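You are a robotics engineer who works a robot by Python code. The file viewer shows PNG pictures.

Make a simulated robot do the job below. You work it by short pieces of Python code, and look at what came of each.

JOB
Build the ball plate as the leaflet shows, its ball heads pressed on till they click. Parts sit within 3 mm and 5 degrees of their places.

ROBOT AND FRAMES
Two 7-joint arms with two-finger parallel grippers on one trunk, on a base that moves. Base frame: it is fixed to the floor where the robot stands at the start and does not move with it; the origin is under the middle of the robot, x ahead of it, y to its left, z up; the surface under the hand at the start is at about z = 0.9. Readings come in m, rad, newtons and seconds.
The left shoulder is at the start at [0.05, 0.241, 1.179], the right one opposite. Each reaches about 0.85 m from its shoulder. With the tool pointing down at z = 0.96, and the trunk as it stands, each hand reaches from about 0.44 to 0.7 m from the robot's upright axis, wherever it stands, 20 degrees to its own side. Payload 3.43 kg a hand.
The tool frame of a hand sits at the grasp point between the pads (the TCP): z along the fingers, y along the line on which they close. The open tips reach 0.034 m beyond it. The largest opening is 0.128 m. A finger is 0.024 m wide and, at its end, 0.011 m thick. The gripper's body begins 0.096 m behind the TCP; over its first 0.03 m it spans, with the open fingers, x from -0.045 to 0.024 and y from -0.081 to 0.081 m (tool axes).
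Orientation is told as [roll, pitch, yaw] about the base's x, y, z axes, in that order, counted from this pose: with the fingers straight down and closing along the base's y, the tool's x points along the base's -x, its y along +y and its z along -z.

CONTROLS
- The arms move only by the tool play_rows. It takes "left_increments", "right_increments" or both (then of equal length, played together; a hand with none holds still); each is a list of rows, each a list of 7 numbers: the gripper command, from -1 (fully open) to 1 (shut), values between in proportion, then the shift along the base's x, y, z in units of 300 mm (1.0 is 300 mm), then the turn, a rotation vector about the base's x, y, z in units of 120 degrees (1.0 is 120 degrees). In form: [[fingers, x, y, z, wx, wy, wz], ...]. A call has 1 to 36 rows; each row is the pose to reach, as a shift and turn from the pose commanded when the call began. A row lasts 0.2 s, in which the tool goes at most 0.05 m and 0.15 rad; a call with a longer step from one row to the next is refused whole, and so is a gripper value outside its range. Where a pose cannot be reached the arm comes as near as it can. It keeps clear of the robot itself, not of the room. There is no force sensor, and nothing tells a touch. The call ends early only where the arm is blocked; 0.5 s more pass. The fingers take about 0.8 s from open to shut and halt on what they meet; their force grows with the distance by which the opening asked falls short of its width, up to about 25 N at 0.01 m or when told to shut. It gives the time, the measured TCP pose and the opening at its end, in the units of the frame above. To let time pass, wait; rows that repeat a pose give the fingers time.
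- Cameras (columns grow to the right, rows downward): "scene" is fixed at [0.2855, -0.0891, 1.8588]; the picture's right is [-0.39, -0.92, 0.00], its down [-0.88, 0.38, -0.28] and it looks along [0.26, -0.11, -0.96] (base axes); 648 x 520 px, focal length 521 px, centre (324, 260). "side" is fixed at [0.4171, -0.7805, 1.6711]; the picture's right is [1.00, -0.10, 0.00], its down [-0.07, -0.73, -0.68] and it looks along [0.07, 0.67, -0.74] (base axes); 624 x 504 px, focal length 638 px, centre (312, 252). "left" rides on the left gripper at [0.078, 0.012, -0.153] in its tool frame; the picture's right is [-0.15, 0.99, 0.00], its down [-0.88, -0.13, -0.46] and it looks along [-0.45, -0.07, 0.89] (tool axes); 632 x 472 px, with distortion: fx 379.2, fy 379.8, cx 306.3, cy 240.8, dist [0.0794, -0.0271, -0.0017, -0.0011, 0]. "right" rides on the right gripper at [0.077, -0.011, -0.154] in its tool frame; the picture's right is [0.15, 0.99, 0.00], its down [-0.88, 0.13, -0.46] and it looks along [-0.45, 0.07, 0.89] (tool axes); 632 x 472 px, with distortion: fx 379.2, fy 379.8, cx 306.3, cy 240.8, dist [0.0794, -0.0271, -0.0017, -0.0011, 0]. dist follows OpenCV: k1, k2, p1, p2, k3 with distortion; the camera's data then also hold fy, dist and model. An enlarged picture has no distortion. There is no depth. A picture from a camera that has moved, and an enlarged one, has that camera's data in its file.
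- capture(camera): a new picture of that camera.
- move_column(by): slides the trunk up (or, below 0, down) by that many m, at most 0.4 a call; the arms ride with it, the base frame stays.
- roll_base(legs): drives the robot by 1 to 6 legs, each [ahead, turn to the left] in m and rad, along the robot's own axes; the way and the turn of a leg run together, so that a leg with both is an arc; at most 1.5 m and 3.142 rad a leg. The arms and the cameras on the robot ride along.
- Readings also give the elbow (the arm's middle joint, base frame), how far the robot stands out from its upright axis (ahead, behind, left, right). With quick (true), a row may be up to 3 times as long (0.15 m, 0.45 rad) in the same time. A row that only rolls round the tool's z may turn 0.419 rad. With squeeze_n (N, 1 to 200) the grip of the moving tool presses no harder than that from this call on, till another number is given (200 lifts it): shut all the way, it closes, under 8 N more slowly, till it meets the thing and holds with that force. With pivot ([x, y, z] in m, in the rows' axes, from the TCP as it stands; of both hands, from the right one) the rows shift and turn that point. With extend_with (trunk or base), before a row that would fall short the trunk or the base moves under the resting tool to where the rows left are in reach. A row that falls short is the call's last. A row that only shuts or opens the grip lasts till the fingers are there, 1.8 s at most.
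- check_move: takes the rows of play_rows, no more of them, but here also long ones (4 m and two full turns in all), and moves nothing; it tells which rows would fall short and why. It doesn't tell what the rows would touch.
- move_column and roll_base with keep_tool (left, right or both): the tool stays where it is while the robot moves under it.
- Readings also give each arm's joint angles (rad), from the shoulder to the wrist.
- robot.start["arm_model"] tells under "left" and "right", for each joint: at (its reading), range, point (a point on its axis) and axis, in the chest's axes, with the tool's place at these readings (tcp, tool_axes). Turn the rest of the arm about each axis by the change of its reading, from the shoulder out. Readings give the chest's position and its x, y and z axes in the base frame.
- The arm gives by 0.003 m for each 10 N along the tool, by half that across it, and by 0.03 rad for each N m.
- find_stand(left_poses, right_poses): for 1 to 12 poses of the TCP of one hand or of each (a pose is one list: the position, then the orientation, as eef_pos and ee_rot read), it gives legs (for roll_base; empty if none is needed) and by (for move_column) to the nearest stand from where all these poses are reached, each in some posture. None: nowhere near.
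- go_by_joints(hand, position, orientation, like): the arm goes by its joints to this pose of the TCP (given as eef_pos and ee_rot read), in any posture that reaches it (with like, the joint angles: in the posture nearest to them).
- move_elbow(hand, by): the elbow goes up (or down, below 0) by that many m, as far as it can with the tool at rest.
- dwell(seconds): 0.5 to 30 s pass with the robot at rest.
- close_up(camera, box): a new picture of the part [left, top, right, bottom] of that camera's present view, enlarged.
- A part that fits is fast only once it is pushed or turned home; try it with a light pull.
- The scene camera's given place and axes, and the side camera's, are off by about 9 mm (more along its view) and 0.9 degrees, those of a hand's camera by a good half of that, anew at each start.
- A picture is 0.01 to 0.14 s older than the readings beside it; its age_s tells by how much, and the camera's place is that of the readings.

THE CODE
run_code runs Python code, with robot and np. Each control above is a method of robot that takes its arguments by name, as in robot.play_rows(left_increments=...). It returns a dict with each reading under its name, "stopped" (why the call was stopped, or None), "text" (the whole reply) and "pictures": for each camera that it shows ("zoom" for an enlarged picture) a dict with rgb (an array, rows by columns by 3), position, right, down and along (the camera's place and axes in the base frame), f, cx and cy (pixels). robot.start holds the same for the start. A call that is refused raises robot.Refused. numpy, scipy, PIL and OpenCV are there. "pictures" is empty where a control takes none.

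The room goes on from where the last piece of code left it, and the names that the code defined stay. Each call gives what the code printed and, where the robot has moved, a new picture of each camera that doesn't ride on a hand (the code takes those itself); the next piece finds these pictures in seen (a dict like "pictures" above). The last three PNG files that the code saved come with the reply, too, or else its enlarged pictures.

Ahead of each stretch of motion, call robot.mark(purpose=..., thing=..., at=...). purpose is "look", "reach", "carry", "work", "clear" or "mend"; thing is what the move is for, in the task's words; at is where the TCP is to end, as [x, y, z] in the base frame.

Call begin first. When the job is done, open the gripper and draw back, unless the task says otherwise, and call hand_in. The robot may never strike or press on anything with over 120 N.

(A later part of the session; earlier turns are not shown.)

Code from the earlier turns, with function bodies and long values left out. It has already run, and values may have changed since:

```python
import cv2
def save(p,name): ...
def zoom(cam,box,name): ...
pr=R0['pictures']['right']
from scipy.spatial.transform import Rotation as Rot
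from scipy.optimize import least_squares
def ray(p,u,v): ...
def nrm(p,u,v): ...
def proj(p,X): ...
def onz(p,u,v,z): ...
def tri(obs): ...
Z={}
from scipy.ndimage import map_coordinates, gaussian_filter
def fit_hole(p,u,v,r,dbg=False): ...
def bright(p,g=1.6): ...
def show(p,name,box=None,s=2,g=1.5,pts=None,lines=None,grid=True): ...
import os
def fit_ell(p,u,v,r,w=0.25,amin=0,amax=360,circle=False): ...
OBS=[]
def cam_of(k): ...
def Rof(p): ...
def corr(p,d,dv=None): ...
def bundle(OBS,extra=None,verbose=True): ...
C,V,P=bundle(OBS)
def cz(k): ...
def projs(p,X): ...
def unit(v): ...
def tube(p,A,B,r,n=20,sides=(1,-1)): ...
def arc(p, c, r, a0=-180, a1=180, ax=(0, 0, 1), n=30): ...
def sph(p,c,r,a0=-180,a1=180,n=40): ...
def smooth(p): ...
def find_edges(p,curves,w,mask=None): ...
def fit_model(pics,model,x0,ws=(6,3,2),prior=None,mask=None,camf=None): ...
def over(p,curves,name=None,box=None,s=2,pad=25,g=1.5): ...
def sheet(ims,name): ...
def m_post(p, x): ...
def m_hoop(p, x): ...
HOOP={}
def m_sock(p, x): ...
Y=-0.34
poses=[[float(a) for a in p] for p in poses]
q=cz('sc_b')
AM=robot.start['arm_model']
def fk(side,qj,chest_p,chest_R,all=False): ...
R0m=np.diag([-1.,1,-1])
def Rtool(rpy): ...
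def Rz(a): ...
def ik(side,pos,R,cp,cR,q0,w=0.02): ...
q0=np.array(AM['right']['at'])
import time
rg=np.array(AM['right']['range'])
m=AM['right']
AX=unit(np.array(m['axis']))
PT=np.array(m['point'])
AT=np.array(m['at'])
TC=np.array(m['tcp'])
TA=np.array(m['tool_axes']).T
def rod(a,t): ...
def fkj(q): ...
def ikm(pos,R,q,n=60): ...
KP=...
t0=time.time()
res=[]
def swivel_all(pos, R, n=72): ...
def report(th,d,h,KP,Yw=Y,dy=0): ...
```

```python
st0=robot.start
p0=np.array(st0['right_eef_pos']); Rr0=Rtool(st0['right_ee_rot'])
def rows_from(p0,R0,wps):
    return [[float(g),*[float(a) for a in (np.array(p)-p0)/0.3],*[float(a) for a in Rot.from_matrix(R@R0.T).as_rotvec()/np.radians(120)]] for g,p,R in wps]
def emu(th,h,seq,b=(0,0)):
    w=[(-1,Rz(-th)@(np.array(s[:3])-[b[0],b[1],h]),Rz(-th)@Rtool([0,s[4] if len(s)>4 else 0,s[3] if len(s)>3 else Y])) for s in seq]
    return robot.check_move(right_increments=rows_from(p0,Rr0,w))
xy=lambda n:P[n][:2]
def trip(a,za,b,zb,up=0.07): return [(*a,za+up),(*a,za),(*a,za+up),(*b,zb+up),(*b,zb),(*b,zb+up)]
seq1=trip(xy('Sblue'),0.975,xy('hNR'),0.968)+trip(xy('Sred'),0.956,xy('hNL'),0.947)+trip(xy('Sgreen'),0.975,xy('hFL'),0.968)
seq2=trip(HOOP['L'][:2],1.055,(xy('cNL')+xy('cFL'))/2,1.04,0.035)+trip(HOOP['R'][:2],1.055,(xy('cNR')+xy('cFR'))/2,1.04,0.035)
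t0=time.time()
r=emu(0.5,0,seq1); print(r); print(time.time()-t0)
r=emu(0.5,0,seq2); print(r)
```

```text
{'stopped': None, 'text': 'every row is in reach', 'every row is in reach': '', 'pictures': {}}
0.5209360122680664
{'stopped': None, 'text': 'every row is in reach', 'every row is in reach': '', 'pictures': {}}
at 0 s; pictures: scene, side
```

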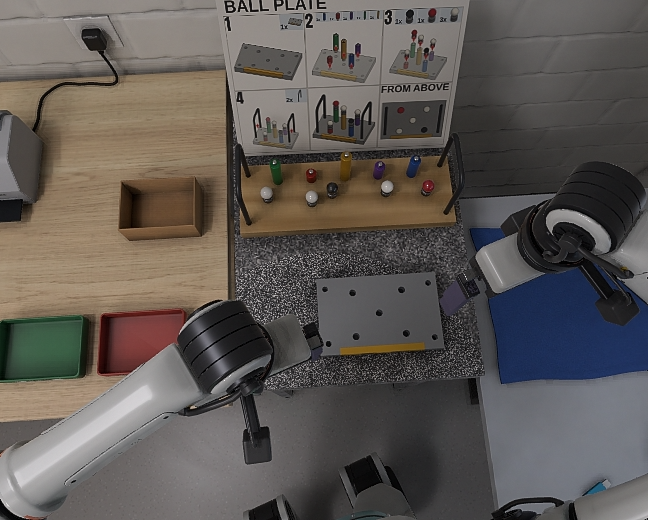

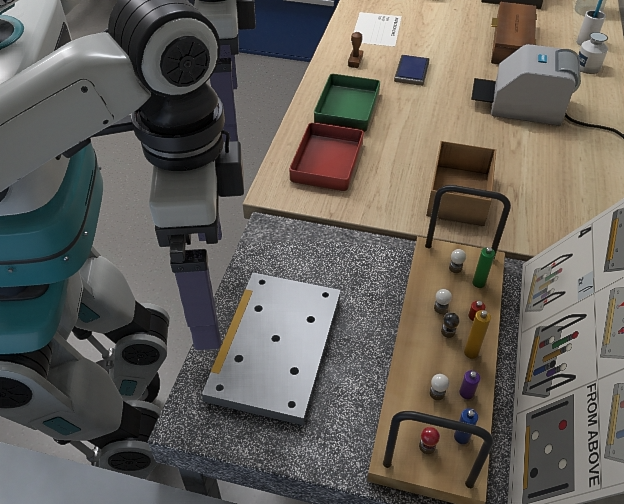

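```python
Y2=Y-np.pi/2
def trip2(a,za,ya,b,zb,yb,up=0.07): return [(*a,za+up,ya),(*a,za,ya),(*a,za+up,ya),(*b,zb+0.05,yb),(*b,zb,yb),(*b,zb+0.05,yb)]
seq3=trip2(xy('Bw2'),0.957,Y,xy('hNL'),0.968,Y)+trip2(xy('Bbk'),0.957,Y,xy('hNR'),0.998,Y)+trip2(xy('Bw1'),0.957,Y2,xy('hFR'),0.985,Y)+trip2(xy('Brd'),0.957,Y2,xy('hFL'),1.013,Y)
for h in (0.03,0,-0.04):
  for th in (0.35,0.4,0.45,0.5,0.55,0.6,0.65):
    print(h,th,[emu(th,h,s)['text'][:90].replace('\n',' ') for s in (seq1,seq2,seq3)])
```

```text
0.03 0.35 ['right hand would fall short: row 8, 13, 14, 15 (row 8: joint 1, 2 at its end (1 is at the ', 'right hand would fall short: row 1, 2, 3 (row 1: joint 1, 2 at its end (1 is at the should', 'right hand would fall short: row 13, 14, 15 (row 13: joint 1, 2 at its end (1 is at the sh']
0.03 0.4 ['right hand would fall short: row 13, 14, 15 (row 13: joint 1, 2 at its end (1 is at the sh', 'right hand would fall short: row 1, 2, 3, 10, 12 (row 1: joint 1, 2 at its end (1 is at th', 'right hand would fall short: row 14 (row 14: joint 1, 2 at its end (1 is at the shoulder);']
0.03 0.45 ['right hand would fall short: row 14 (row 14: joint 1, 2 at its end (1 is at the shoulder);', 'right hand would fall short: row 10, 12 (row 10: joint 1, 6 at its end (1 is at the should', 'every row is in reach']
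0.03 0.5 ['every row is in reach', 'every row is in reach', 'every row is in reach']
0.03 0.55 ['right hand would fall short: row 5 (row 5: joint 4 at its end (1 is at the shoulder); shor', 'every row is in reach', 'every row is in reach']
0.03 0.6 ['right hand would fall short: row 5, 6, 11, 12 (row 5: joint 4 at its end (1 is at the shou', 'every row is in reach', 'right hand would fall short: row 4, 5, 10, 11, 12 (row 4: joint 4, 6 at its end (1 is at t']
0.03 0.65 ['right hand would fall short: row 5, 6, 10, 11, 12 (row 5: joint 4 at its end (1 is at the ', 'every row is in reach', 'right hand would fall short: row 4, 5, 6, 10, 11, 12, 13 (row 4: joint 4, 6 at its end (1 ']
0 0.35 ['right hand would fall short: row 8, 13, 14, 15 (row 8: joint 1, 2 at its end (1 is at the ', 'right hand would fall short: row 1, 2, 3, 10 (row 1: joint 1, 2 at its end (1 is at the sh', 'right hand would fall short: row 13, 14, 15 (row 13: joint 1, 2 at its end (1 is at the sh']
0 0.4 ['right hand would fall short: row 13, 14, 15 (row 13: joint 1, 2 at its end (1 is at the sh', 'right hand would fall short: row 1, 2, 3, 10 (row 1: joint 1, 2 at its end (1 is at the sh', 'every row is in reach']
0 0.45 ['every row is in reach', 'right hand would fall short: row 1, 7 (row 1: joint 1, 2 at its end (1 is at the shoulder)', 'every row is in reach']
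0 0.5 ['every row is in reach', 'every row is in reach', 'every row is in reach']
0 0.55 ['every row is in reach', 'every row is in reach', 'every row is in reach']
0 0.6 ['right hand would fall short: row 5, 11 (row 5: joint 4 at its end (1 is at the shoulder); ', 'every row is in reach', 'right hand would fall short: row 5, 10, 12, 13, 16, 18, 19, 22 (row 5: joint 4 at its end ']
0 0.65 ['right hand would fall short: row 5, 11, 12 (row 5: joint 4 at its end (1 is at the shoulde', 'every row is in reach', 'right hand would fall short: row 5, 10, 11, 12, 13, 16, 18, 19, 22, 24 (row 5: joint 4, 6 ']
-0.04 0.35 ['right hand would fall short: row 13, 14, 15 (row 13: joint 1, 2 at its end (1 is at the sh', 'right hand would fall short: row 1, 2, 3, 4 (row 1: joint 1, 2 at its end (1 is at the sho', 'right hand would fall short: row 13, 14, 15 (row 13: joint 1, 2 at its end (1 is at the sh']
-0.04 0.4 ['every row is in reach', 'right hand would fall short: row 1, 2, 3 (row 1: joint 1, 2 at its end (1 is at the should', 'right hand would fall short: row 16, 18, 19 (row 16: joint 1, 6 at its end (1 is at the sh']
-0.04 0.45 ['every row is in reach', 'right hand would fall short: row 1, 2, 3 (row 1: joint 1, 2 at its end (1 is at the should', 'every row is in reach']
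-0.04 0.5 ['every row is in reach', 'every row is in reach', 'every row is in reach']
-0.04 0.55 ['every row is in reach', 'every row is in reach', 'every row is in reach']
-0.04 0.6 ['every row is in reach', 'every row is in reach', 'every row is in reach']
-0.04 0.65 ['right hand would fall short: row 11 (row 11: joint 4 at its end (1 is at the shoulder); sh', 'every row is in reach', 'right hand would fall short: row 5 (row 5: joint 4 at its end (1 is at the shoulder); shor']
at 0 s; pictures: scene, side
```

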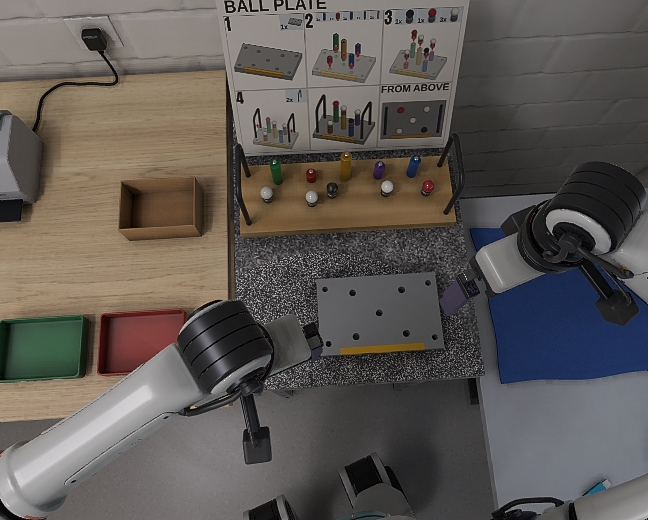

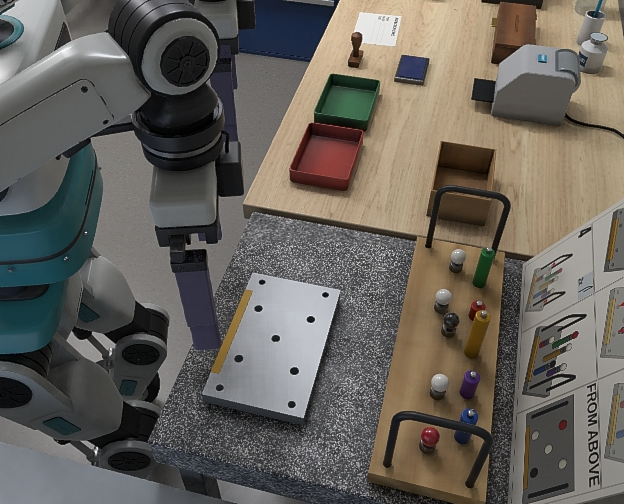

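```python
Z['r_f1']=zoom('right',[90,160,210,250],'a.png'); Z['r_f2']=zoom('right',[380,200,500,290],'a.png'); os.remove('a.png')
def tool_of(st,side='right'): return np.array(st[side+'_eef_pos']),Rtool(st[side+'_ee_rot'])
tp,tR=tool_of(st0)
for k,sg,nm in (('r_f1',-1,'z1.png'),('r_f2',1,'z2.png')):
    q=cz(k); pts=[tp+tR@[x,sg*0.064,z] for x,z in ((0.012,0),(0.012,0.034),(-0.012,0.034),(-0.012,0))]
    show(q,nm,g=2.2,lines=[projs(q,pts)])
for z in (0.7,0.75,0.8,0.85):
    a=onz(cz('sc_b'),566,235,z); b=onz(cz('sc_b'),603,490,z); c=onz(cz('si_b'),0,390,z); n=unit(np.cross(b-a,[0,0,1])); print(z,a@n,c@n)
```

```text
0.7 -0.3304106518966538 -0.2700541085644632
0.75 -0.3156885928929358 -0.2871296083995153
0.8 -0.30096653388921774 -0.30420510823456726
0.85 -0.2862444748854997 -0.3212806080696192
at 0 s; pictures: z1.png, z2.png
```

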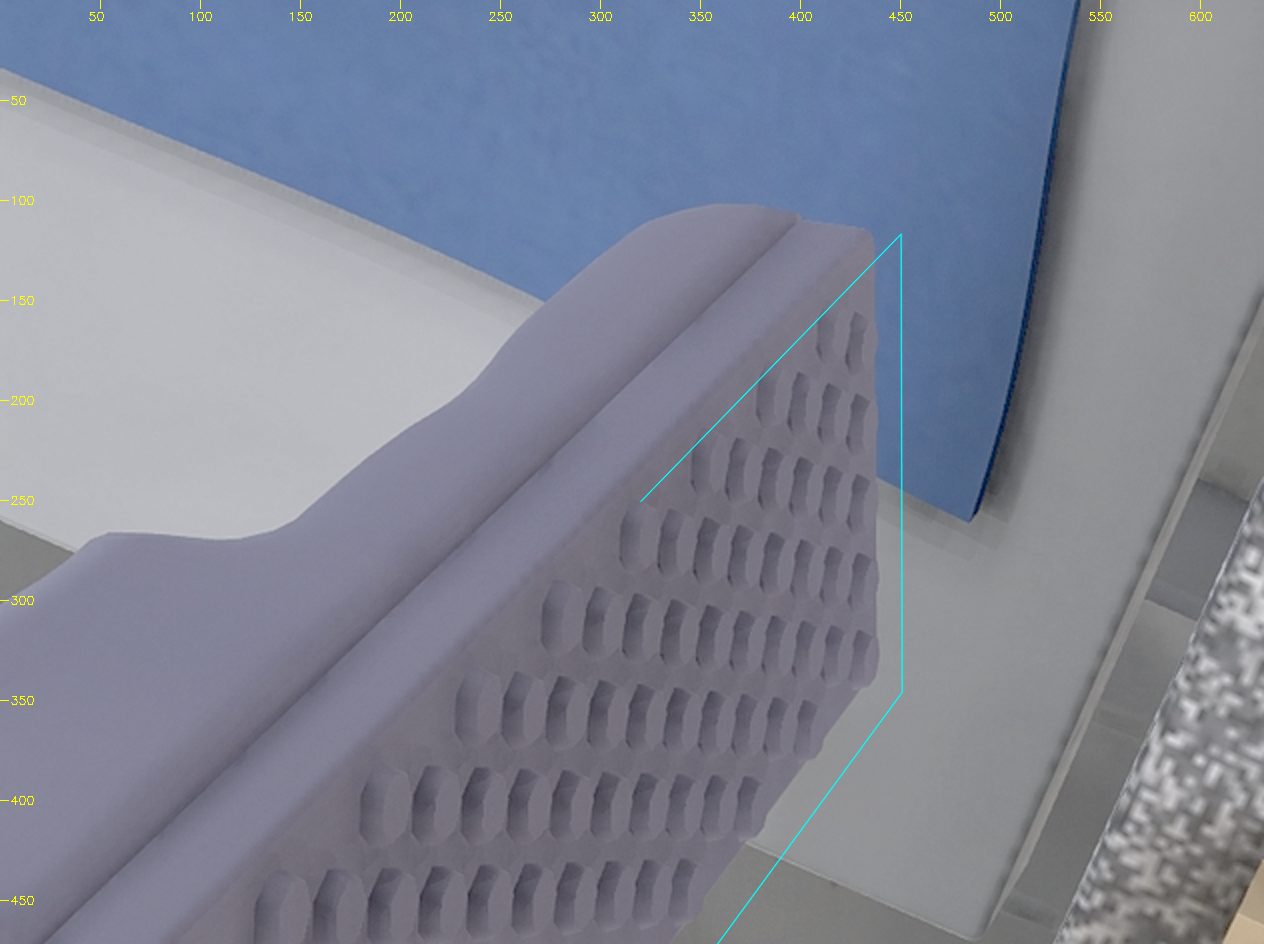

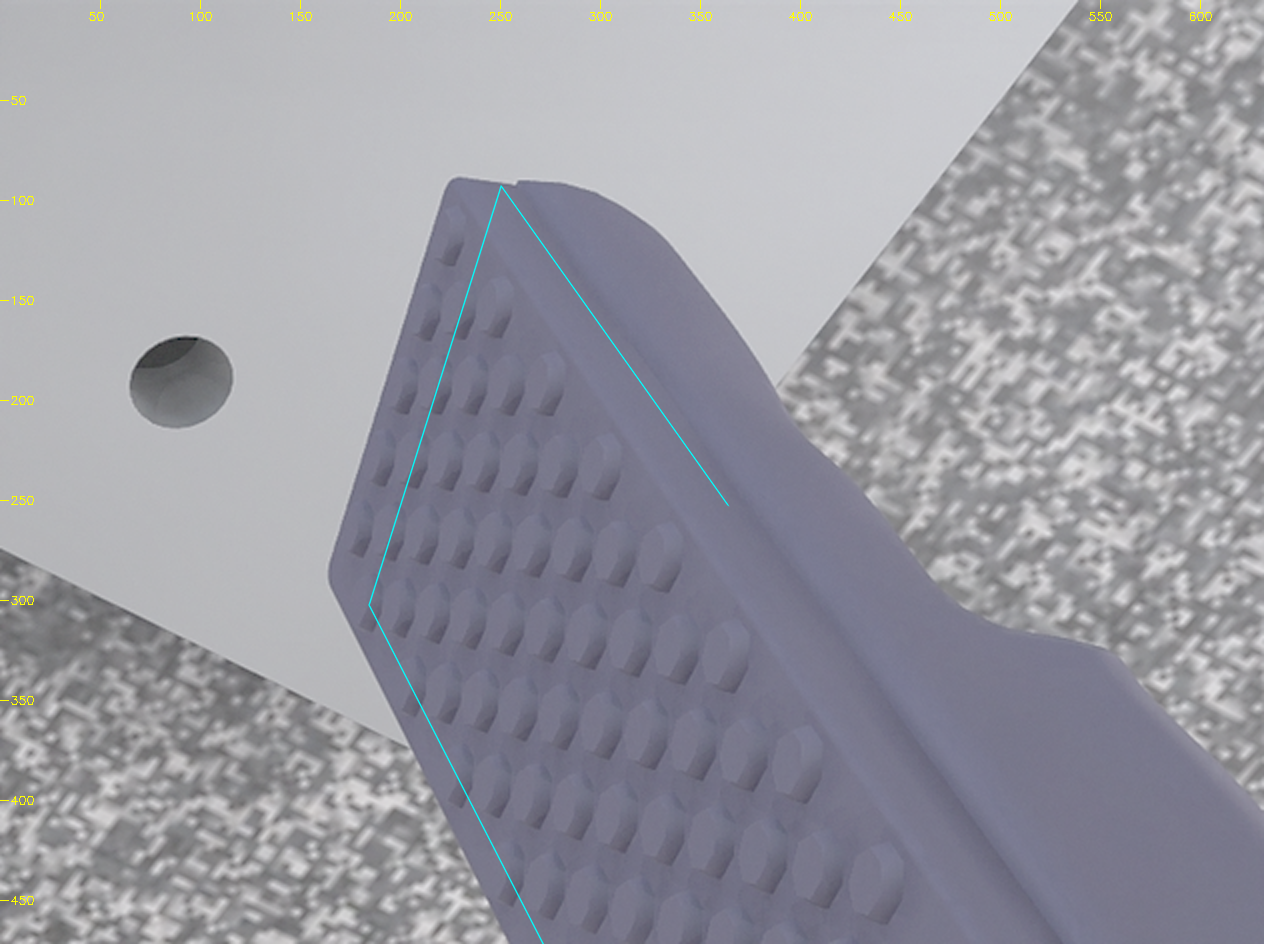

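```python
for d in (0.02,0.035):
  for th in (0.36,0.40,0.44,0.48,0.52):
    b=(d*np.sin(th)/th,d*(1-np.cos(th))/th)
    for h in (0,-0.03):
        print(d,th,h,[emu(th,h,s,b)['text'].replace('right hand would fall short: ','')[:50].replace('\n',' ') for s in (seq1,seq2,seq3)])
```

```text
0.02 0.36 0 ['row 13, 14, 15 (row 13: joint 1, 2 at its end (1 i', 'row 1, 2, 3, 10 (row 1: joint 1, 2 at its end (1 i', 'every row is in reach']
0.02 0.36 -0.03 ['row 13, 14, 15 (row 13: joint 1, 2 at its end (1 i', 'row 1, 2, 3 (row 1: joint 1, 2 at its end (1 is at', 'every row is in reach']
0.02 0.4 0 ['every row is in reach', 'row 1, 3 (row 1: joint 1, 2 at its end (1 is at th', 'every row is in reach']
0.02 0.4 -0.03 ['every row is in reach', 'row 1, 2, 3 (row 1: joint 1, 2 at its end (1 is at', 'row 16 (row 16: joint 1, 6 at its end (1 is at the']
0.02 0.44 0 ['row 5 (row 5: joint 4 at its end (1 is at the shou', 'row 7 (row 7: joint 6 at its end (1 is at the shou', 'every row is in reach']
0.02 0.44 -0.03 ['every row is in reach', 'every row is in reach', 'every row is in reach']
0.02 0.48 0 ['row 5, 6, 11 (row 5: joint 4 at its end (1 is at t', 'every row is in reach', 'row 5, 11 (row 5: joint 4 at its end (1 is at the ']
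0.02 0.48 -0.03 ['row 5 (row 5: joint 4 at its end (1 is at the shou', 'every row is in reach', 'every row is in reach']
0.02 0.52 0 ['row 5, 6, 11, 12 (row 5: joint 4 at its end (1 is ', 'every row is in reach', 'row 5, 11 (row 5: joint 4 at its end (1 is at the ']
0.02 0.52 -0.03 ['row 5, 11 (row 5: joint 4 at its end (1 is at the ', 'every row is in reach', 'row 5 (row 5: joint 4 at its end (1 is at the shou']
0.035 0.36 0 ['row 5 (row 5: joint 4 at its end (1 is at the shou', 'row 1, 2, 3, 10 (row 1: joint 1, 2 at its end (1 i', 'every row is in reach']
0.035 0.36 -0.03 ['row 5 (row 5: joint 4 at its end (1 is at the shou', 'row 1, 2, 3 (row 1: joint 1, 2 at its end (1 is at', 'every row is in reach']
0.035 0.4 0 ['row 5, 6, 11 (row 5: joint 4, 6 at its end (1 is a', 'row 7, 10 (row 7: joint 6 at its end (1 is at the ', 'row 5, 11 (row 5: joint 4 at its end (1 is at the ']
0.035 0.4 -0.03 ['row 5 (row 5: joint 4 at its end (1 is at the shou', 'every row is in reach', 'every row is in reach']
0.035 0.44 0 ['row 5, 6, 11, 12 (row 5: joint 4 at its end (1 is ', 'every row is in reach', 'row 5, 11 (row 5: joint 4 at its end (1 is at the ']
0.035 0.44 -0.03 ['row 5, 11 (row 5: joint 4 at its end (1 is at the ', 'every row is in reach', 'row 5 (row 5: joint 4 at its end (1 is at the shou']
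0.035 0.48 0 ['row 5, 6, 10, 11, 12 (row 5: joint 4 at its end (1', 'every row is in reach', 'row 4, 5, 6, 11 (row 4: joint 4 at its end (1 is a']
0.035 0.48 -0.03 ['row 5, 6, 11, 12 (row 5: joint 4 at its end (1 is ', 'every row is in reach', 'row 5, 11 (row 5: joint 4 at its end (1 is at the ']
0.035 0.52 0 ['row 5, 6, 10, 11, 12 (row 5: joint 4 at its end (1', 'every row is in reach', 'row 4, 5, 6, 10, 11, 12, 13, 16, 18, 19 (row 4: jo']
0.035 0.52 -0.03 ['row 5, 6, 11, 12 (row 5: joint 4 at its end (1 is ', 'every row is in reach', 'row 5, 11 (row 5: joint 4 at its end (1 is at the ']
at 0 s; pictures: scene, side
```

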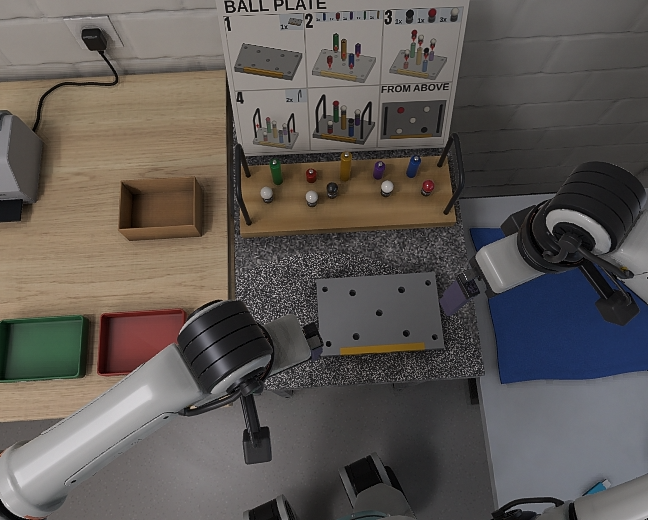

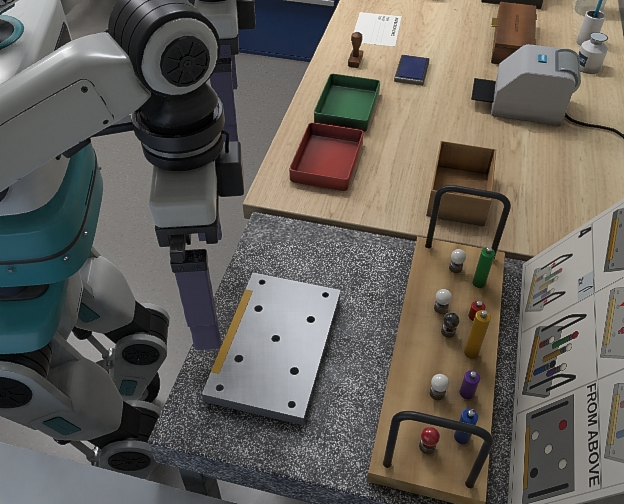

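```python
robot.mark(purpose='reach',thing='blue post',at=[0.486,-0.148,1.212])
st=robot.roll_base(legs=[[0.0,0.51]])
print(st['text'])
R1=robot.capture(camera='right')['pictures']['right']; save(R1,'r.png')
L1=robot.capture(camera='left')['pictures']['left']; save(L1,'l.png')
```

```text
clock: 2.0
left_eef_pos: [0.3421, 0.1488, 1.1857]
left_ee_rot: [-0.001, -0.001, 0.522]
left_opening: 0.128
left_joint angles: [2.19, 0.077, -1.532, 1.405, -0.969, 1.74, -1.747]
left_elbow: [0.1403, 0.3649, 1.3604]
right_eef_pos: [0.4882, -0.1431, 1.211]
right_ee_rot: [0.002, 0.001, 0.521]
right_opening: 0.1281
right_joint angles: [-0.141, 2.175, 0.609, 1.744, -0.883, 1.822, -2.644]
right_elbow: [0.3258, -0.3811, 1.3605]
trunk travel left (down, up): [-0.35, 0.051]
robot x, y, heading: [0.0013, -0.0008, 0.521]
stands out: [0.415, 0.28, 0.301, 0.563]
chest position: [-0.0006, 0.0006, 1.1786]
chest axes: [[0.8677, 0.4972, 0.0001], [-0.4972, 0.8677, 0.0003], [0.0001, -0.0003, 1.0]]
at 2 s; pictures: scene, side, r.png, l.png
```

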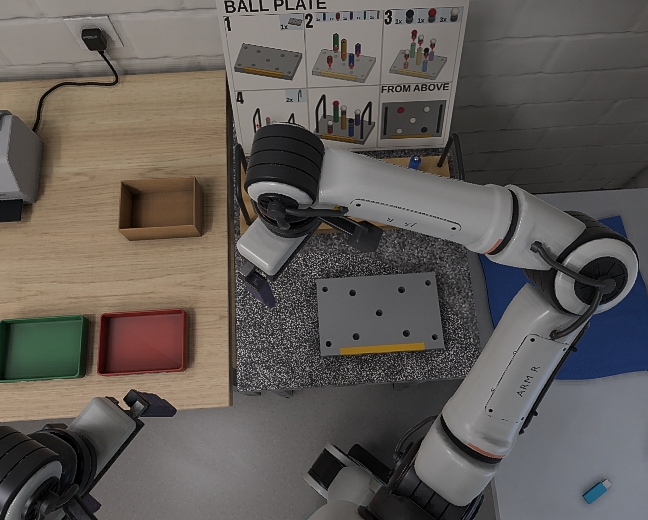

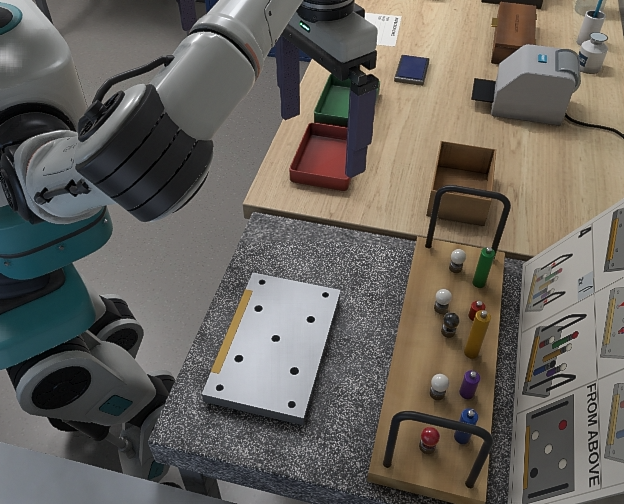

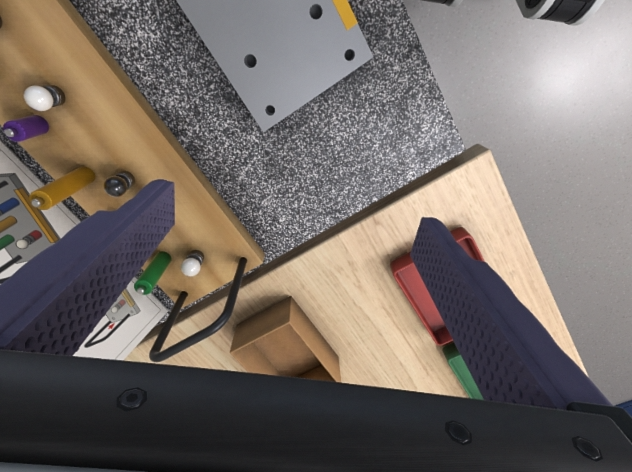

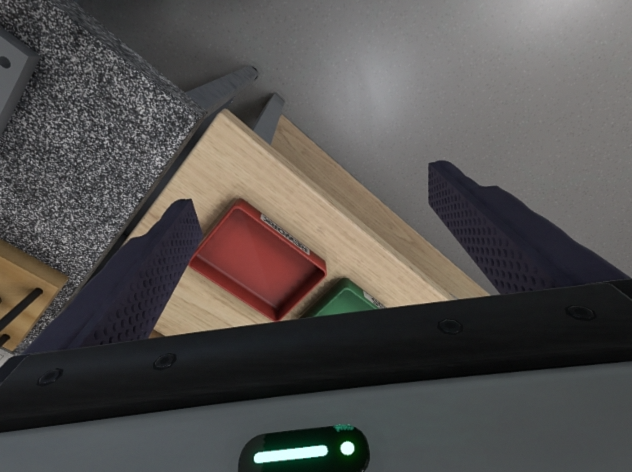

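```python
def projd(p,X):
    X=np.atleast_2d(X); d=X-p['position']; Xc=np.stack([d@p['right'],d@p['down'],d@p['along']],1)
    K=np.array([[p['f'],0,p['cx']],[0,p.get('fy',p['f']),p['cy']],[0,0,1]])
    return cv2.projectPoints(Xc,np.zeros(3),np.zeros(3),K,np.array(p['dist']) if p.get('dist') is not None else np.zeros(5))[0][:,0]
def zoom_at(cam,X,k=5,full=None,dv=None):
    full=full or robot.capture(camera=cam)['pictures'][cam]
    Hh,W=full['rgb'].shape[:2]; u,v=projd(corr(full,C[cam],dv),X)[0]
    w,h=W/k,Hh/k; x0=np.clip(u-w/2,0,W-w); y0=np.clip(v-h/2,0,Hh-h)
    if not(-5<u<W+5 and -5<v<Hh+5): return None
    return robot.close_up(camera=cam,box=[float(x0),float(y0),float(x0+w),float(y0+h)])['pictures']['zoom']
def feat_model(n,X):
    if n[0]=='h': return lambda p,x:arc(p,X+x[0]*p['right']+x[1]*p['down'],0.0063+x[2],n=60)
    if n[0]=='c': return lambda p,x:arc(p,X+x[0]*p['right']+x[1]*p['down'],0.0054+x[2],n=60)
    if n[0]=='B': return lambda p,x:sph(p,X+x[0]*p['right']+x[1]*p['down'],0.01158+x[2],n=60)
def coarse(p,curves,rad,step=1.0):
    g=smooth(p); gx=np.gradient(g,axis=1); gy=np.gradient(g,axis=0)
    Q=np.concatenate([projs(p,c) for c in curves]); T=np.concatenate([unit(np.gradient(projs(p,c),axis=0)) for c in curves]); N=np.stack([-T[:,1],T[:,0]],1)
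    gx=gaussian_filter(gx,(1,1,0)); gy=gaussian_filter(gy,(1,1,0))
    o=np.arange(-rad,rad+.1,step); O=np.stack(np.meshgrid(o,o),-1).reshape(-1,2)
    I=np.round(Q[None]+O[:,None]-.5).astype(int); ix=np.clip(I[...,0],0,g.shape[1]-1); iy=np.clip(I[...,1],0,g.shape[0]-1)
    sc=np.sqrt(np.linalg.norm(gx[iy,ix]*N[None,:,0:1]+gy[iy,ix]*N[None,:,1:2],axis=2)).mean(1)
    return O[sc.argmax()]
def observe(cam,view,names,k=5,rad=0.005,add=True,img='z1.png',dv=None):
    full=robot.capture(camera=cam)['pictures'][cam]; out=[]; ims=[]
    for n in names:
        z=zoom_at(cam,P[n],k,full,dv)
        if z is None: print(n,'out of view'); continue
        q=corr(z,C[cam],dv); md=feat_model(n,P[n]); dep=(P[n]-q['position'])@q['along']; sc=dep/q['f']
        o=coarse(q,md(q,[0,0,0]),rad/sc)
        x,i=fit_model([q],md,[o[0]*sc,o[1]*sc,0],ws=(3,2),prior=lambda x:[x[2]/0.00005])
        uv=proj(q,P[n]+x[0]*q['right']+x[1]*q['down'])
        good=i['inl']>0.7 and i['n']>35
        print(n,np.round(x*1000,2),round(i['med'],2),round(i['inl'],2),i['n'],'' if good else 'REJ')
        ims.append(cv2.resize(over(q,md(q,x),s=1,pad=12),(130,130)))
        if good: out.append((z,cam,view,n,*uv,max(0.3,0.00005/sc)))
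    if ims and img: sheet(ims,img)
    if add: OBS.extend(out)
    return out
o=observe('right','right1',['cFL','cNL','hFL','hNL','Bw3','Bbk','Bw1'])
# fingertip corners seen in the right hand camera (opening 0.128)
FT=[(Z['r_f1'],-1,+1,437.0,113.5),(Z['r_f1'],-1,-1,440.0,338.0),(Z['r_f2'],1,+1,225.0,87.5),(Z['r_f2'],1,-1,162.5,288.0)]
def extra(C,V,P):
    r=[]
    for p,sy,sx,u,v in FT:
        q=corr(p,C['right']); r+=list((proj(q,tp+tR@[sx*0.0117,sy*0.0645,0.034])-[u,v])/5.0)
    return r
C,V,P=bundle(OBS,extra)
print(np.array(extra(C,V,P))*5)
```

```text
cFL [-0.09 -1.4   0.01] 0.09 1.0 61 
cNL [ 0.17 -1.62  0.01] 0.08 1.0 61 
hFL [-0.16 -1.52  0.12] 0.09 0.98 61 
hNL [ 0.01 -1.74  0.13] 0.08 0.98 61 
Bw3 [-0.62 -1.35  0.05] 0.1 0.98 61 
Bbk [-0.43 -1.22 -0.07] 0.28 0.9 51 
Bw1 [-0.21 -0.97  0.02] 0.1 1.0 61 
cost 21.054379876708772 194
scene [ 0.0034  0.0014  0.0055  0.0098 -0.0011 -0.    ] [0.0017 0.0022 0.0018 0.0024 0.0019 0.0019]
side [ 0.001  -0.0013 -0.0053  0.0001 -0.0035 -0.0082] [0.0016 0.0011 0.002  0.0009 0.0018 0.0018]
left [-0.002   0.005  -0.0095 -0.0047  0.0021  0.0044] [0.0012 0.0013 0.0011 0.0023 0.0023 0.0021]
right [ 0.0055 -0.0035  0.0007  0.007   0.0008 -0.0024] [0.0005 0.0004 0.0008 0.0017 0.0018 0.0019]
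left0 [ 0.     -0.      0.0001  0.0002 -0.0003 -0.0002]
right0 [-0.0002  0.      0.0001  0.0001  0.0005  0.0004]
right1 [ 0.0001  0.     -0.0002 -0.0002 -0.0003 -0.0001]
Bbk [ 0.6617 -0.2687  0.9519] [0.0013 0.0007 0.0016]
Brd [ 0.5952 -0.4378  0.9519] [0.0012 0.0008 0.0016]
Bw1 [ 0.7013 -0.1508  0.9519] [0.0015 0.0009 0.0016]
Bw2 [ 0.6607 -0.2261  0.9519] [0.0013 0.0007 0.0016]
Bw3 [ 0.6241 -0.3654  0.9519] [0.0013 0.0007 0.0016]
Sblue [ 0.6418 -0.4285  0.9873] [0.0013 0.0008 0.0016]
Sgreen [ 0.7297 -0.1831  1.0023] [0.0015 0.0009 0.0015]
Spurple [ 0.6637 -0.3672  0.9723] [0.0014 0.0008 0.0016]
Sred [ 0.7078 -0.2444  0.9573] [0.0015 0.0008 0.0016]
Syellow [ 0.6857 -0.3059  1.0175] [0.0014 0.0008 0.0015]
cFL [ 0.494  -0.1822  0.9199] [0.0009 0.0006 0.0017]
cFR [ 0.4306 -0.3622  0.9199] [0.0008 0.0006 0.0017]
cNL [ 0.3992 -0.1488  0.9199] [0.0007 0.0006 0.0017]
cNR [ 0.336  -0.3288  0.9199] [0.0007 0.0006 0.0017]
hC [ 0.4149 -0.2555  0.9199] [0.0007 0.0005 0.0017]
hFL [ 0.4678 -0.2262  0.9199] [0.0008 0.0005 0.0017]
hFR [ 0.4378 -0.3114  0.9199] [0.0008 0.0005 0.0017]
hNL [ 0.392  -0.1995  0.9199] [0.0007 0.0006 0.0017]
hNR [ 0.3621 -0.2848  0.9199] [0.0007 0.0005 0.0017]
[ 0.4318  0.7872 -1.313  -3.6472  0.9555  1.0201  1.1966  1.8962]
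at 2 s; pictures: z1.png
```

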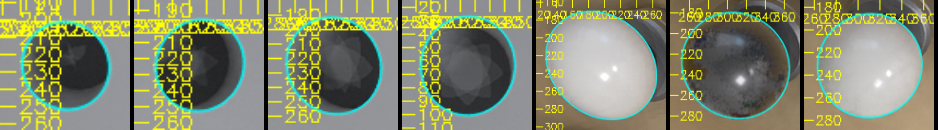

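```python
from scipy.interpolate import CubicSpline
G=lambda w:float(np.clip(1-2*w/0.128,-1,1))
class S: pass
S.p,S.R=tool_of(st); S.R=Rtool([0,0,st['right_ee_rot'][2]]); S.g=-1.0; S.st=st
LOG=[]
def play(wps,check=False,**kw):
    rows=rows_from(S.p,S.R,wps)
    if check: return robot.check_move(right_increments=rows)['text']
    st=robot.play_rows(right_increments=rows,**kw); S.st=st
    S.g,S.p,S.R=wps[-1][0],np.array(wps[-1][1],float),wps[-1][2]
    mp,mR=tool_of(st); LOG.append((S.p.copy(),S.R.copy(),st))
    print('t',st['clock'],'stopped',st['stopped'],'| tcp',mp,'meas-cmd mm',np.round((mp-S.p)*1000,1),'rot',np.round(Rot.from_matrix(mR@S.R.T).as_rotvec(),4),'open',st['right_opening'],'chest z',st['chest position'][2],'q',st['right_joint angles'])
    if st['stopped'] or 'short' in st['text']: print(st['text'])
    return st
def path(pts,R1=None,g1=None,vmax=0.04,rr=0.03,gspan=(0,0.8),rspan=(0.0,0.9),n=None,ease=(True,True),p0=None,R0=None,g0=None):
    # polyline with rounded corners, eased in time
    p0=S.p if p0 is None else np.array(p0); R0=S.R if R0 is None else R0; g0=S.g if g0 is None else g0
    R1=R0 if R1 is None else R1; g1=g0 if g1 is None else g1
    Pp=[p0]+[np.array(p,float) for p in pts]; D=[Pp[0]]
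    rr=rr if hasattr(rr,'__len__') else [rr]*len(pts)
    for i in range(1,len(Pp)-1):
        a,b,c=Pp[i-1],Pp[i],Pp[i+1]; r1=min(rr[i-1],np.linalg.norm(b-a)*(0.5 if i>1 else 0.9)); r2=min(rr[i-1],np.linalg.norm(c-b)*(0.5 if i<len(Pp)-2 else 0.9))
        A=b+unit(a-b)*r1; Cc=b+unit(c-b)*r2
        D+=[(1-t)**2*A+2*t*(1-t)*b+t*t*Cc for t in np.linspace(0,1,15)]
    D=np.array(D+[Pp[-1]]); s=np.r_[0,np.cumsum(np.linalg.norm(np.diff(D,axis=0),axis=1))]; L=s[-1]
    rv=Rot.from_matrix(R1@R0.T).as_rotvec()
    def mk(n):
        t=np.arange(1,n+1)/n
        if ease==(True,True): u=0.85*(1-np.cos(np.pi*t))/2+0.15*t
        elif ease==(False,True): u=0.85*np.sin(np.pi*t/2)+0.15*t
        elif ease==(True,False): u=0.85*(1-np.cos(np.pi*t/2))+0.15*t
        else: u=t
        w=[]
        for a in u:
            p=np.array([np.interp(a*L,s,D[:,k]) for k in range(3)])
            fr=np.clip((a-rspan[0])/(rspan[1]-rspan[0]),0,1); fg=np.clip((a-gspan[0])/(gspan[1]-gspan[0]),0,1)
            w.append((g0+(g1-g0)*fg,p,Rot.from_rotvec(rv*fr).as_matrix()@R0))
        return w
    if n: return mk(n)
    for n in range(1,37):
        w=mk(n); pp=np.array([p0]+[a[1] for a in w]); RR=[R0]+[a[2] for a in w]
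        if np.linalg.norm(np.diff(pp,axis=0),axis=1).max()<=vmax and max(Rot.from_matrix(RR[i+1]@RR[i].T).magnitude() for i in range(n))<=0.14: return w
    raise ValueError('too long')
RY=Rtool([0,0,Y])
tgt=np.r_[P['Sblue'][:2],P['Sblue'][2]+0.034+0.014]
w=path([tgt+[-0.008,0.012,0.05],tgt],RY,G(0.034),vmax=0.045,rr=0.05,gspan=(0,0.6),rspan=(0,0.8))
print(len(w),play(w,check=True))
robot.mark(purpose='reach',thing='blue post',at=tgt.tolist())
st=play(w)
R2=robot.capture(camera='right')['pictures']['right']; save(R2,'r.png')
```

```text
13 every row is in reach
t 4.9 stopped None | tcp [ 0.6415 -0.4281  1.0348] meas-cmd mm [-0.3  0.4 -0.5] rot [-0.0028  0.001   0.    ] open 0.0343 chest z 1.1788 q [-0.164, 1.817, 0.091, 1.082, -1.323, 1.616, -2.733]
at 5 s; pictures: scene, side, r.png
```

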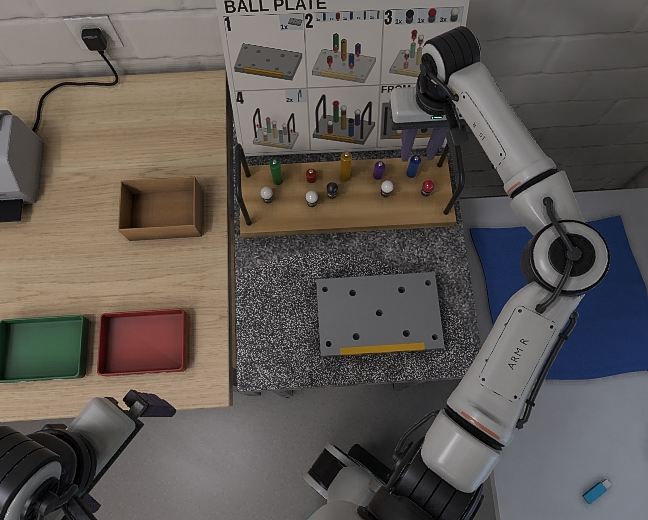

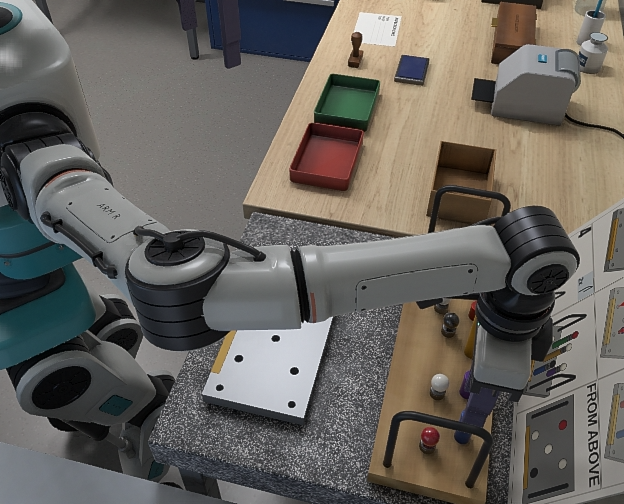

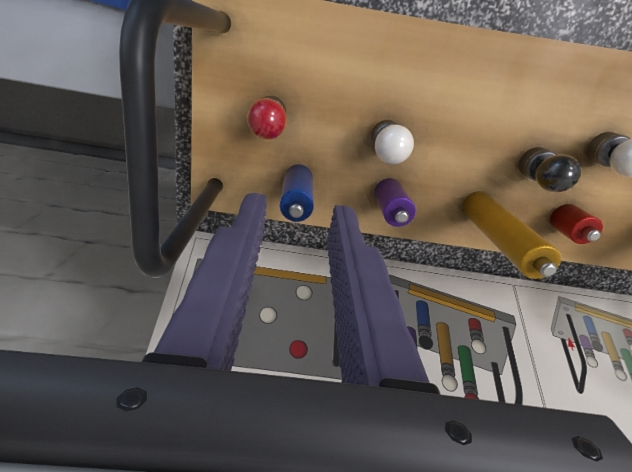

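```python
o=observe('right','right2',['Brd','Bw3','Bbk'],rad=0.003,img=None)
tp2,tR2=tool_of(S.st)
Z['r2_f']=zoom('right',[225,150,375,262],'a.png')
Z['sc_f2']=zoom('scene',[370,105,478,192],'a.png')
Z['r2_y']=zoom('right',[450,170,610,290],'a.png');os.remove('a.png')
def tipl(tp,tR,op): return [[tp+tR@[x,sg*op/2,z] for x,z in ((0.012,0),(0.012,0.034),(-0.012,0.034),(-0.012,0))] for sg in (1,-1)]
q=corr(Z['r2_f'],C['right']); show(q,'z1.png',g=2,lines=[projs(q,l) for l in tipl(tp2,tR2,0.0343)],pts=[proj(q,P['Sblue'])])
q=corr(Z['sc_f2'],C['scene']); show(q,'z2.png',g=2,lines=[projs(q,l) for l in tipl(tp2,tR2,0.0343)],pts=[proj(q,P['Sblue'])])
q=corr(Z['r2_y'],C['right']); show(q,'z3.png',pts=[proj(q,P['Syellow']),proj(q,P['Sred'])])
```

```text
Brd [-0.63  1.23 -0.12] 0.37 0.87 60 
Bw3 [-0.55  1.5  -0.06] 0.11 0.97 61 
Bbk [-0.41  1.75 -0.13] 0.41 0.84 58
at 5 s; pictures: z1.png, z2.png, z3.png
```

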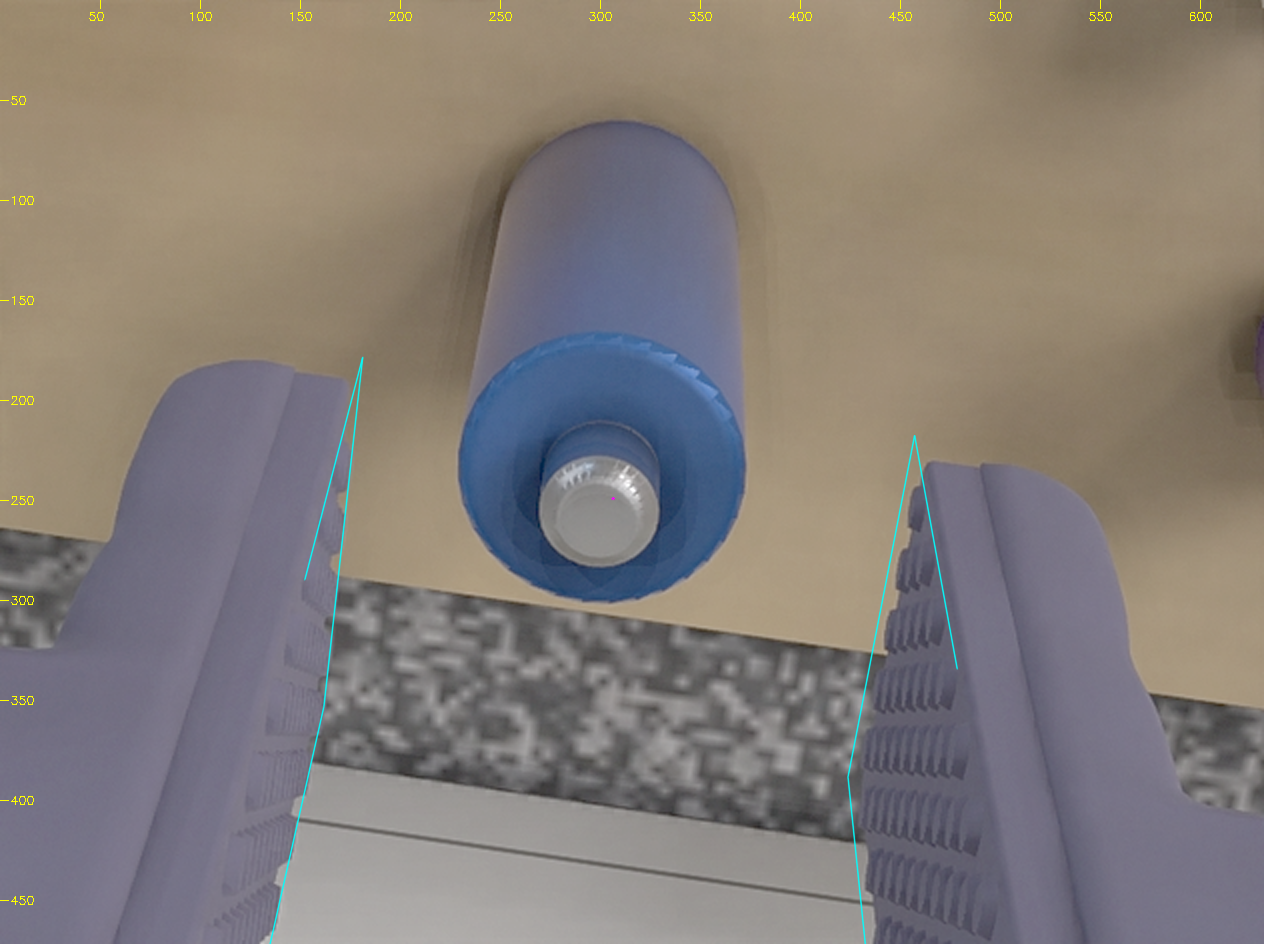

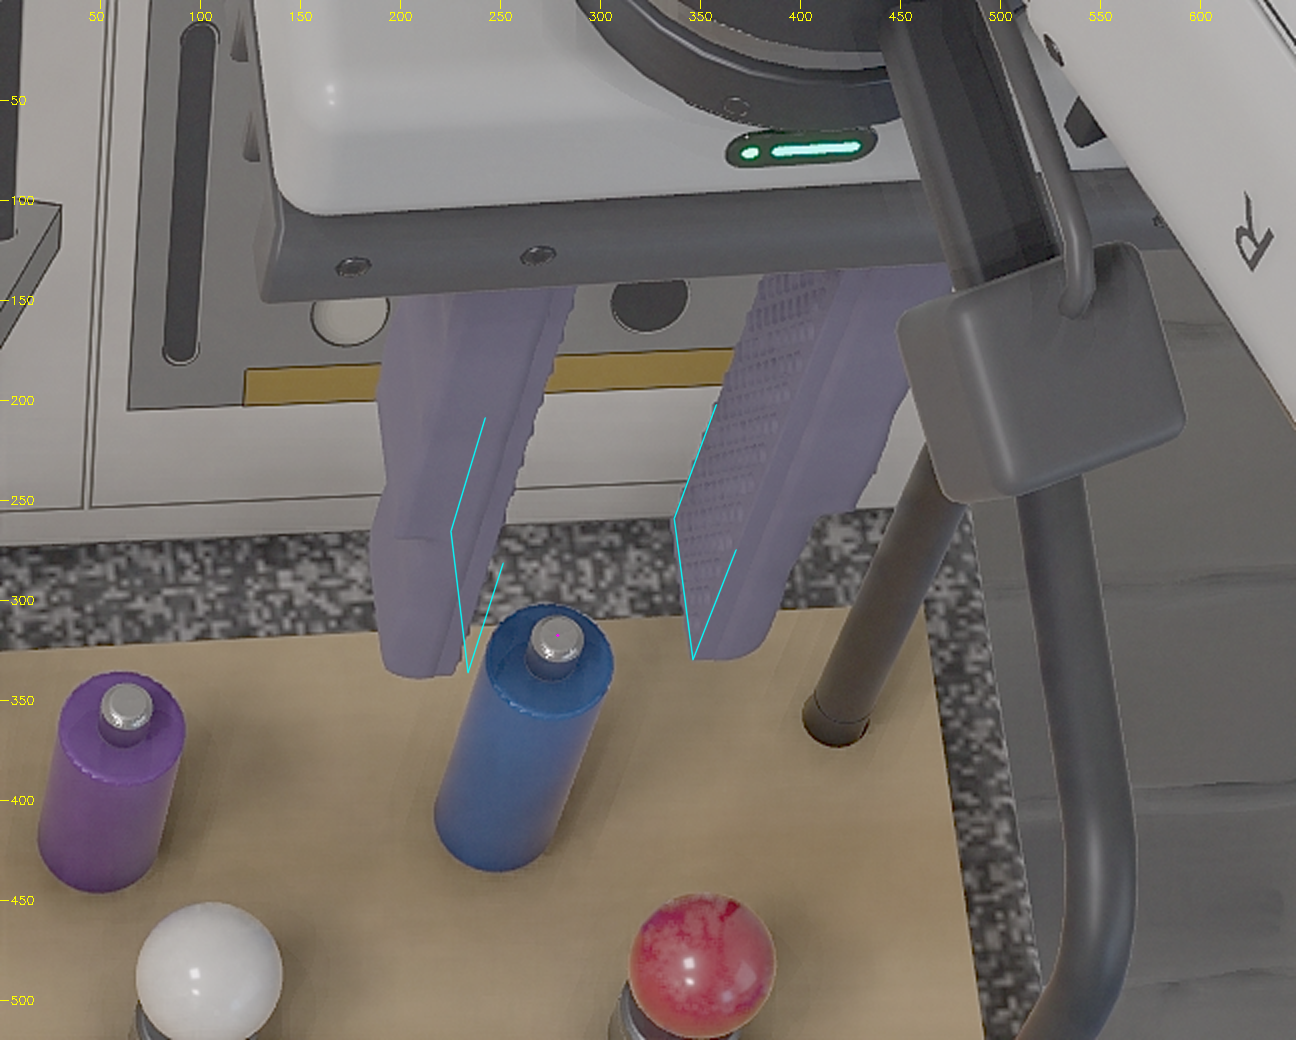

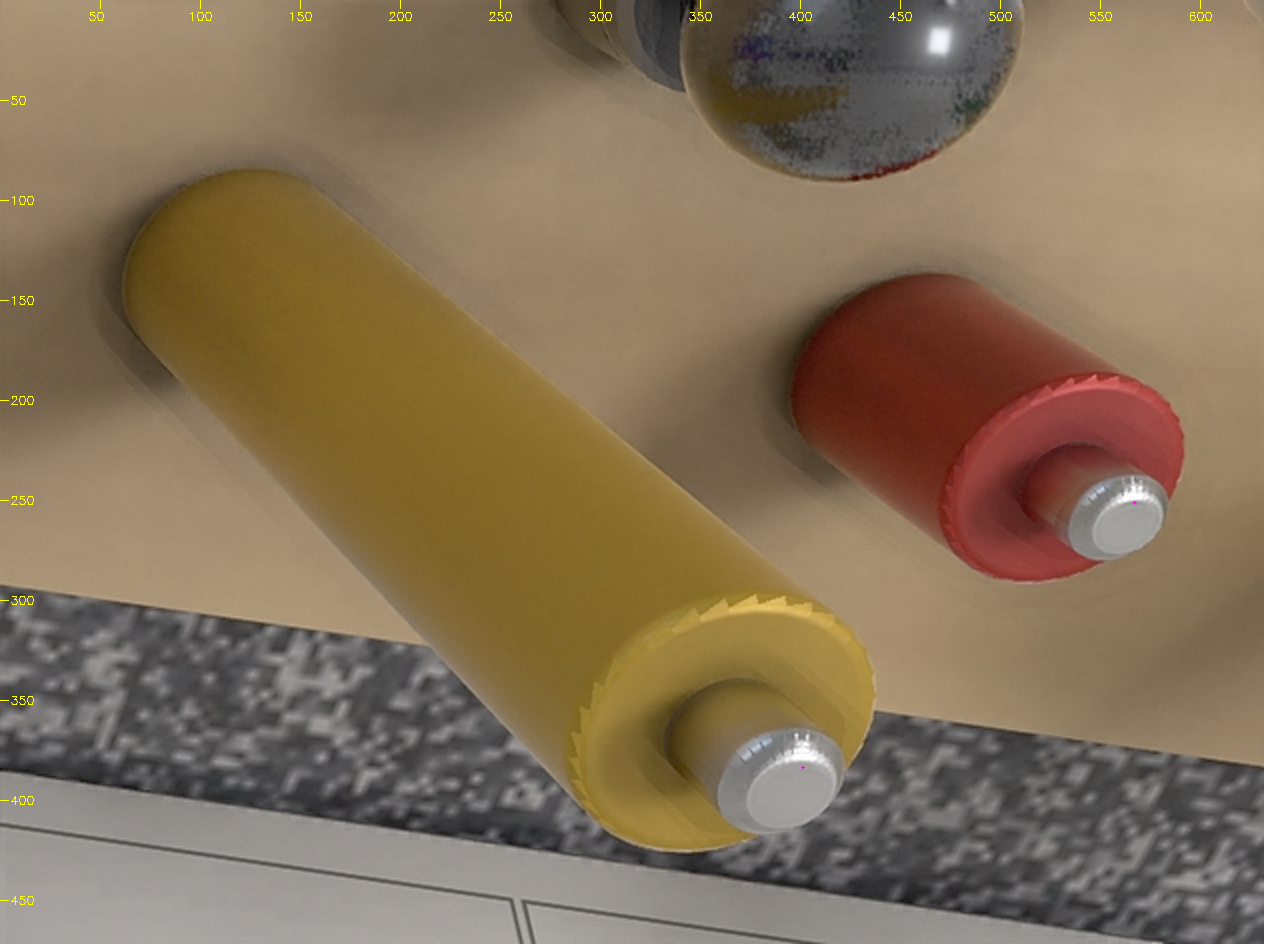

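```python
for p,(a,b) in ((pr,(tp,tR)),(R1,tool_of(LOG[0][2]) if False else (np.array([0.4882,-0.1431,1.211]),Rtool([0.002,0.001,0.521]))),(R2,(tp2,tR2))):
    print(b.T@(p['position']-a),Rot.from_matrix(b.T@Rof(p)).as_rotvec())
OBS+=[(Z['r2_f'],'right','right2','Sblue',299,259.5,1.0),(Z['r2_y'],'right','right2','Syellow',395.5,395,1.0),(Z['r2_y'],'right','right2','Sred',562,262,1.0)]
FT2=[(Z['r_f1'],'right',tp,tR,0.1281,-1,+1,437.0,113.5,2),(Z['r_f1'],'right',tp,tR,0.1281,-1,-1,440.0,338.0,4),(Z['r_f2'],'right',tp,tR,0.1281,1,+1,225.0,87.5,2),(Z['r_f2'],'right',tp,tR,0.1281,1,-1,162.5,288.0,4),
 (Z['r2_f'],'right',tp2,tR2,0.0343,-1,1,174,188.5,2),(Z['r2_f'],'right',tp2,tR2,0.0343,1,1,463,229.5,2),
 (Z['sc_f2'],'scene',tp2,tR2,0.0343,1,1,230,338.5,2),(Z['sc_f2'],'scene',tp2,tR2,0.0343,-1,1,347.5,330,2)]
def extra(C,V,P):
    r=[]
    for p,c,a,b,op,sy,sx,u,v,s in FT2:
        q=corr(p,C[c]); r+=list((proj(q,a+b@[sx*0.0117,sy*(op/2+0.0008),0.034])-[u,v])/(s*1.5))
    return r
C,V,P=bundle(OBS,extra)
print(np.array(extra(C,V,P)).reshape(-1,2)*np.array([f[-1]*1.5 for f in FT2])[:,None])
```

```text
[ 0.0776 -0.0123 -0.1542] [-0.3878 -0.3374  1.3966]
[ 0.0781 -0.0116 -0.1553] [-0.3898 -0.3368  1.3955]
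[ 0.0769 -0.0129 -0.1544] [-0.3931 -0.3364  1.3954]
cost 33.45450219903503 220
scene [ 0.0038  0.0028  0.0043  0.0117 -0.0012  0.0002] [0.0016 0.0021 0.0011 0.0022 0.0017 0.0014]
side [ 0.0002 -0.0017 -0.0067 -0.     -0.0025 -0.0088] [0.0013 0.0008 0.001  0.0008 0.0016 0.0013]
left [-0.0023  0.0054 -0.0103 -0.005   0.0022  0.0046] [0.0011 0.0012 0.001  0.0023 0.0022 0.0018]
right [ 0.0059 -0.0039 -0.0003  0.0058 -0.0005 -0.0035] [0.0003 0.0003 0.0005 0.0014 0.0012 0.0014]
left0 [ 0.     -0.0001  0.0001  0.0002 -0.0003 -0.0002]
right0 [-0.     -0.0001  0.0002  0.0004  0.0002 -0.0005]
right1 [ 0.0002  0.0001 -0.0001 -0.0002 -0.0005 -0.0005]
right2 [-0.0002  0.0002 -0.0003 -0.0003  0.0006  0.0014]
Bbk [ 0.6619 -0.2692  0.953 ] [0.0006 0.0004 0.0008]
Brd [ 0.5953 -0.4384  0.9529] [0.0005 0.0004 0.0008]
Bw1 [ 0.7016 -0.1512  0.953 ] [0.0007 0.0005 0.0008]
Bw2 [ 0.661  -0.2266  0.9529] [0.0006 0.0004 0.0008]
Bw3 [ 0.6243 -0.3659  0.9529] [0.0005 0.0004 0.0008]
Sblue [ 0.6418 -0.4292  0.9886] [0.0005 0.0004 0.0008]
Sgreen [ 0.7299 -0.1836  1.0034] [0.0007 0.0005 0.0008]
Spurple [ 0.6639 -0.3678  0.9734] [0.0006 0.0004 0.0009]
Sred [ 0.7081 -0.2449  0.9581] [0.0007 0.0004 0.0009]
Syellow [ 0.6859 -0.3064  1.0185] [0.0006 0.0004 0.0008]
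cFL [ 0.4941 -0.1826  0.9206] [0.0005 0.0004 0.0009]
cFR [ 0.4307 -0.3626  0.9206] [0.0004 0.0004 0.0009]
cNL [ 0.3993 -0.1492  0.9206] [0.0005 0.0005 0.0009]
cNR [ 0.336  -0.3292  0.9206] [0.0004 0.0004 0.0009]
hC [ 0.415  -0.2559  0.9206] [0.0004 0.0004 0.0009]
hFL [ 0.468  -0.2266  0.9206] [0.0005 0.0004 0.0009]
hFR [ 0.4379 -0.3119  0.9206] [0.0004 0.0003 0.0009]
hNL [ 0.3921 -0.1999  0.9206] [0.0005 0.0004 0.0009]
hNR [ 0.3621 -0.2852  0.9206] [0.0004 0.0004 0.0009]
[[-0.1859  3.5161]
 [-1.8914 -2.3009]
 [ 0.8928  4.8094]
 [ 1.2538  4.4693]
 [ 0.8681 -5.8306]
 [-0.9027 -5.9879]
 [-0.7795 -0.2991]
 [-0.772   1.402 ]]
at 5 s; pictures: none, as the robot has not moved
```

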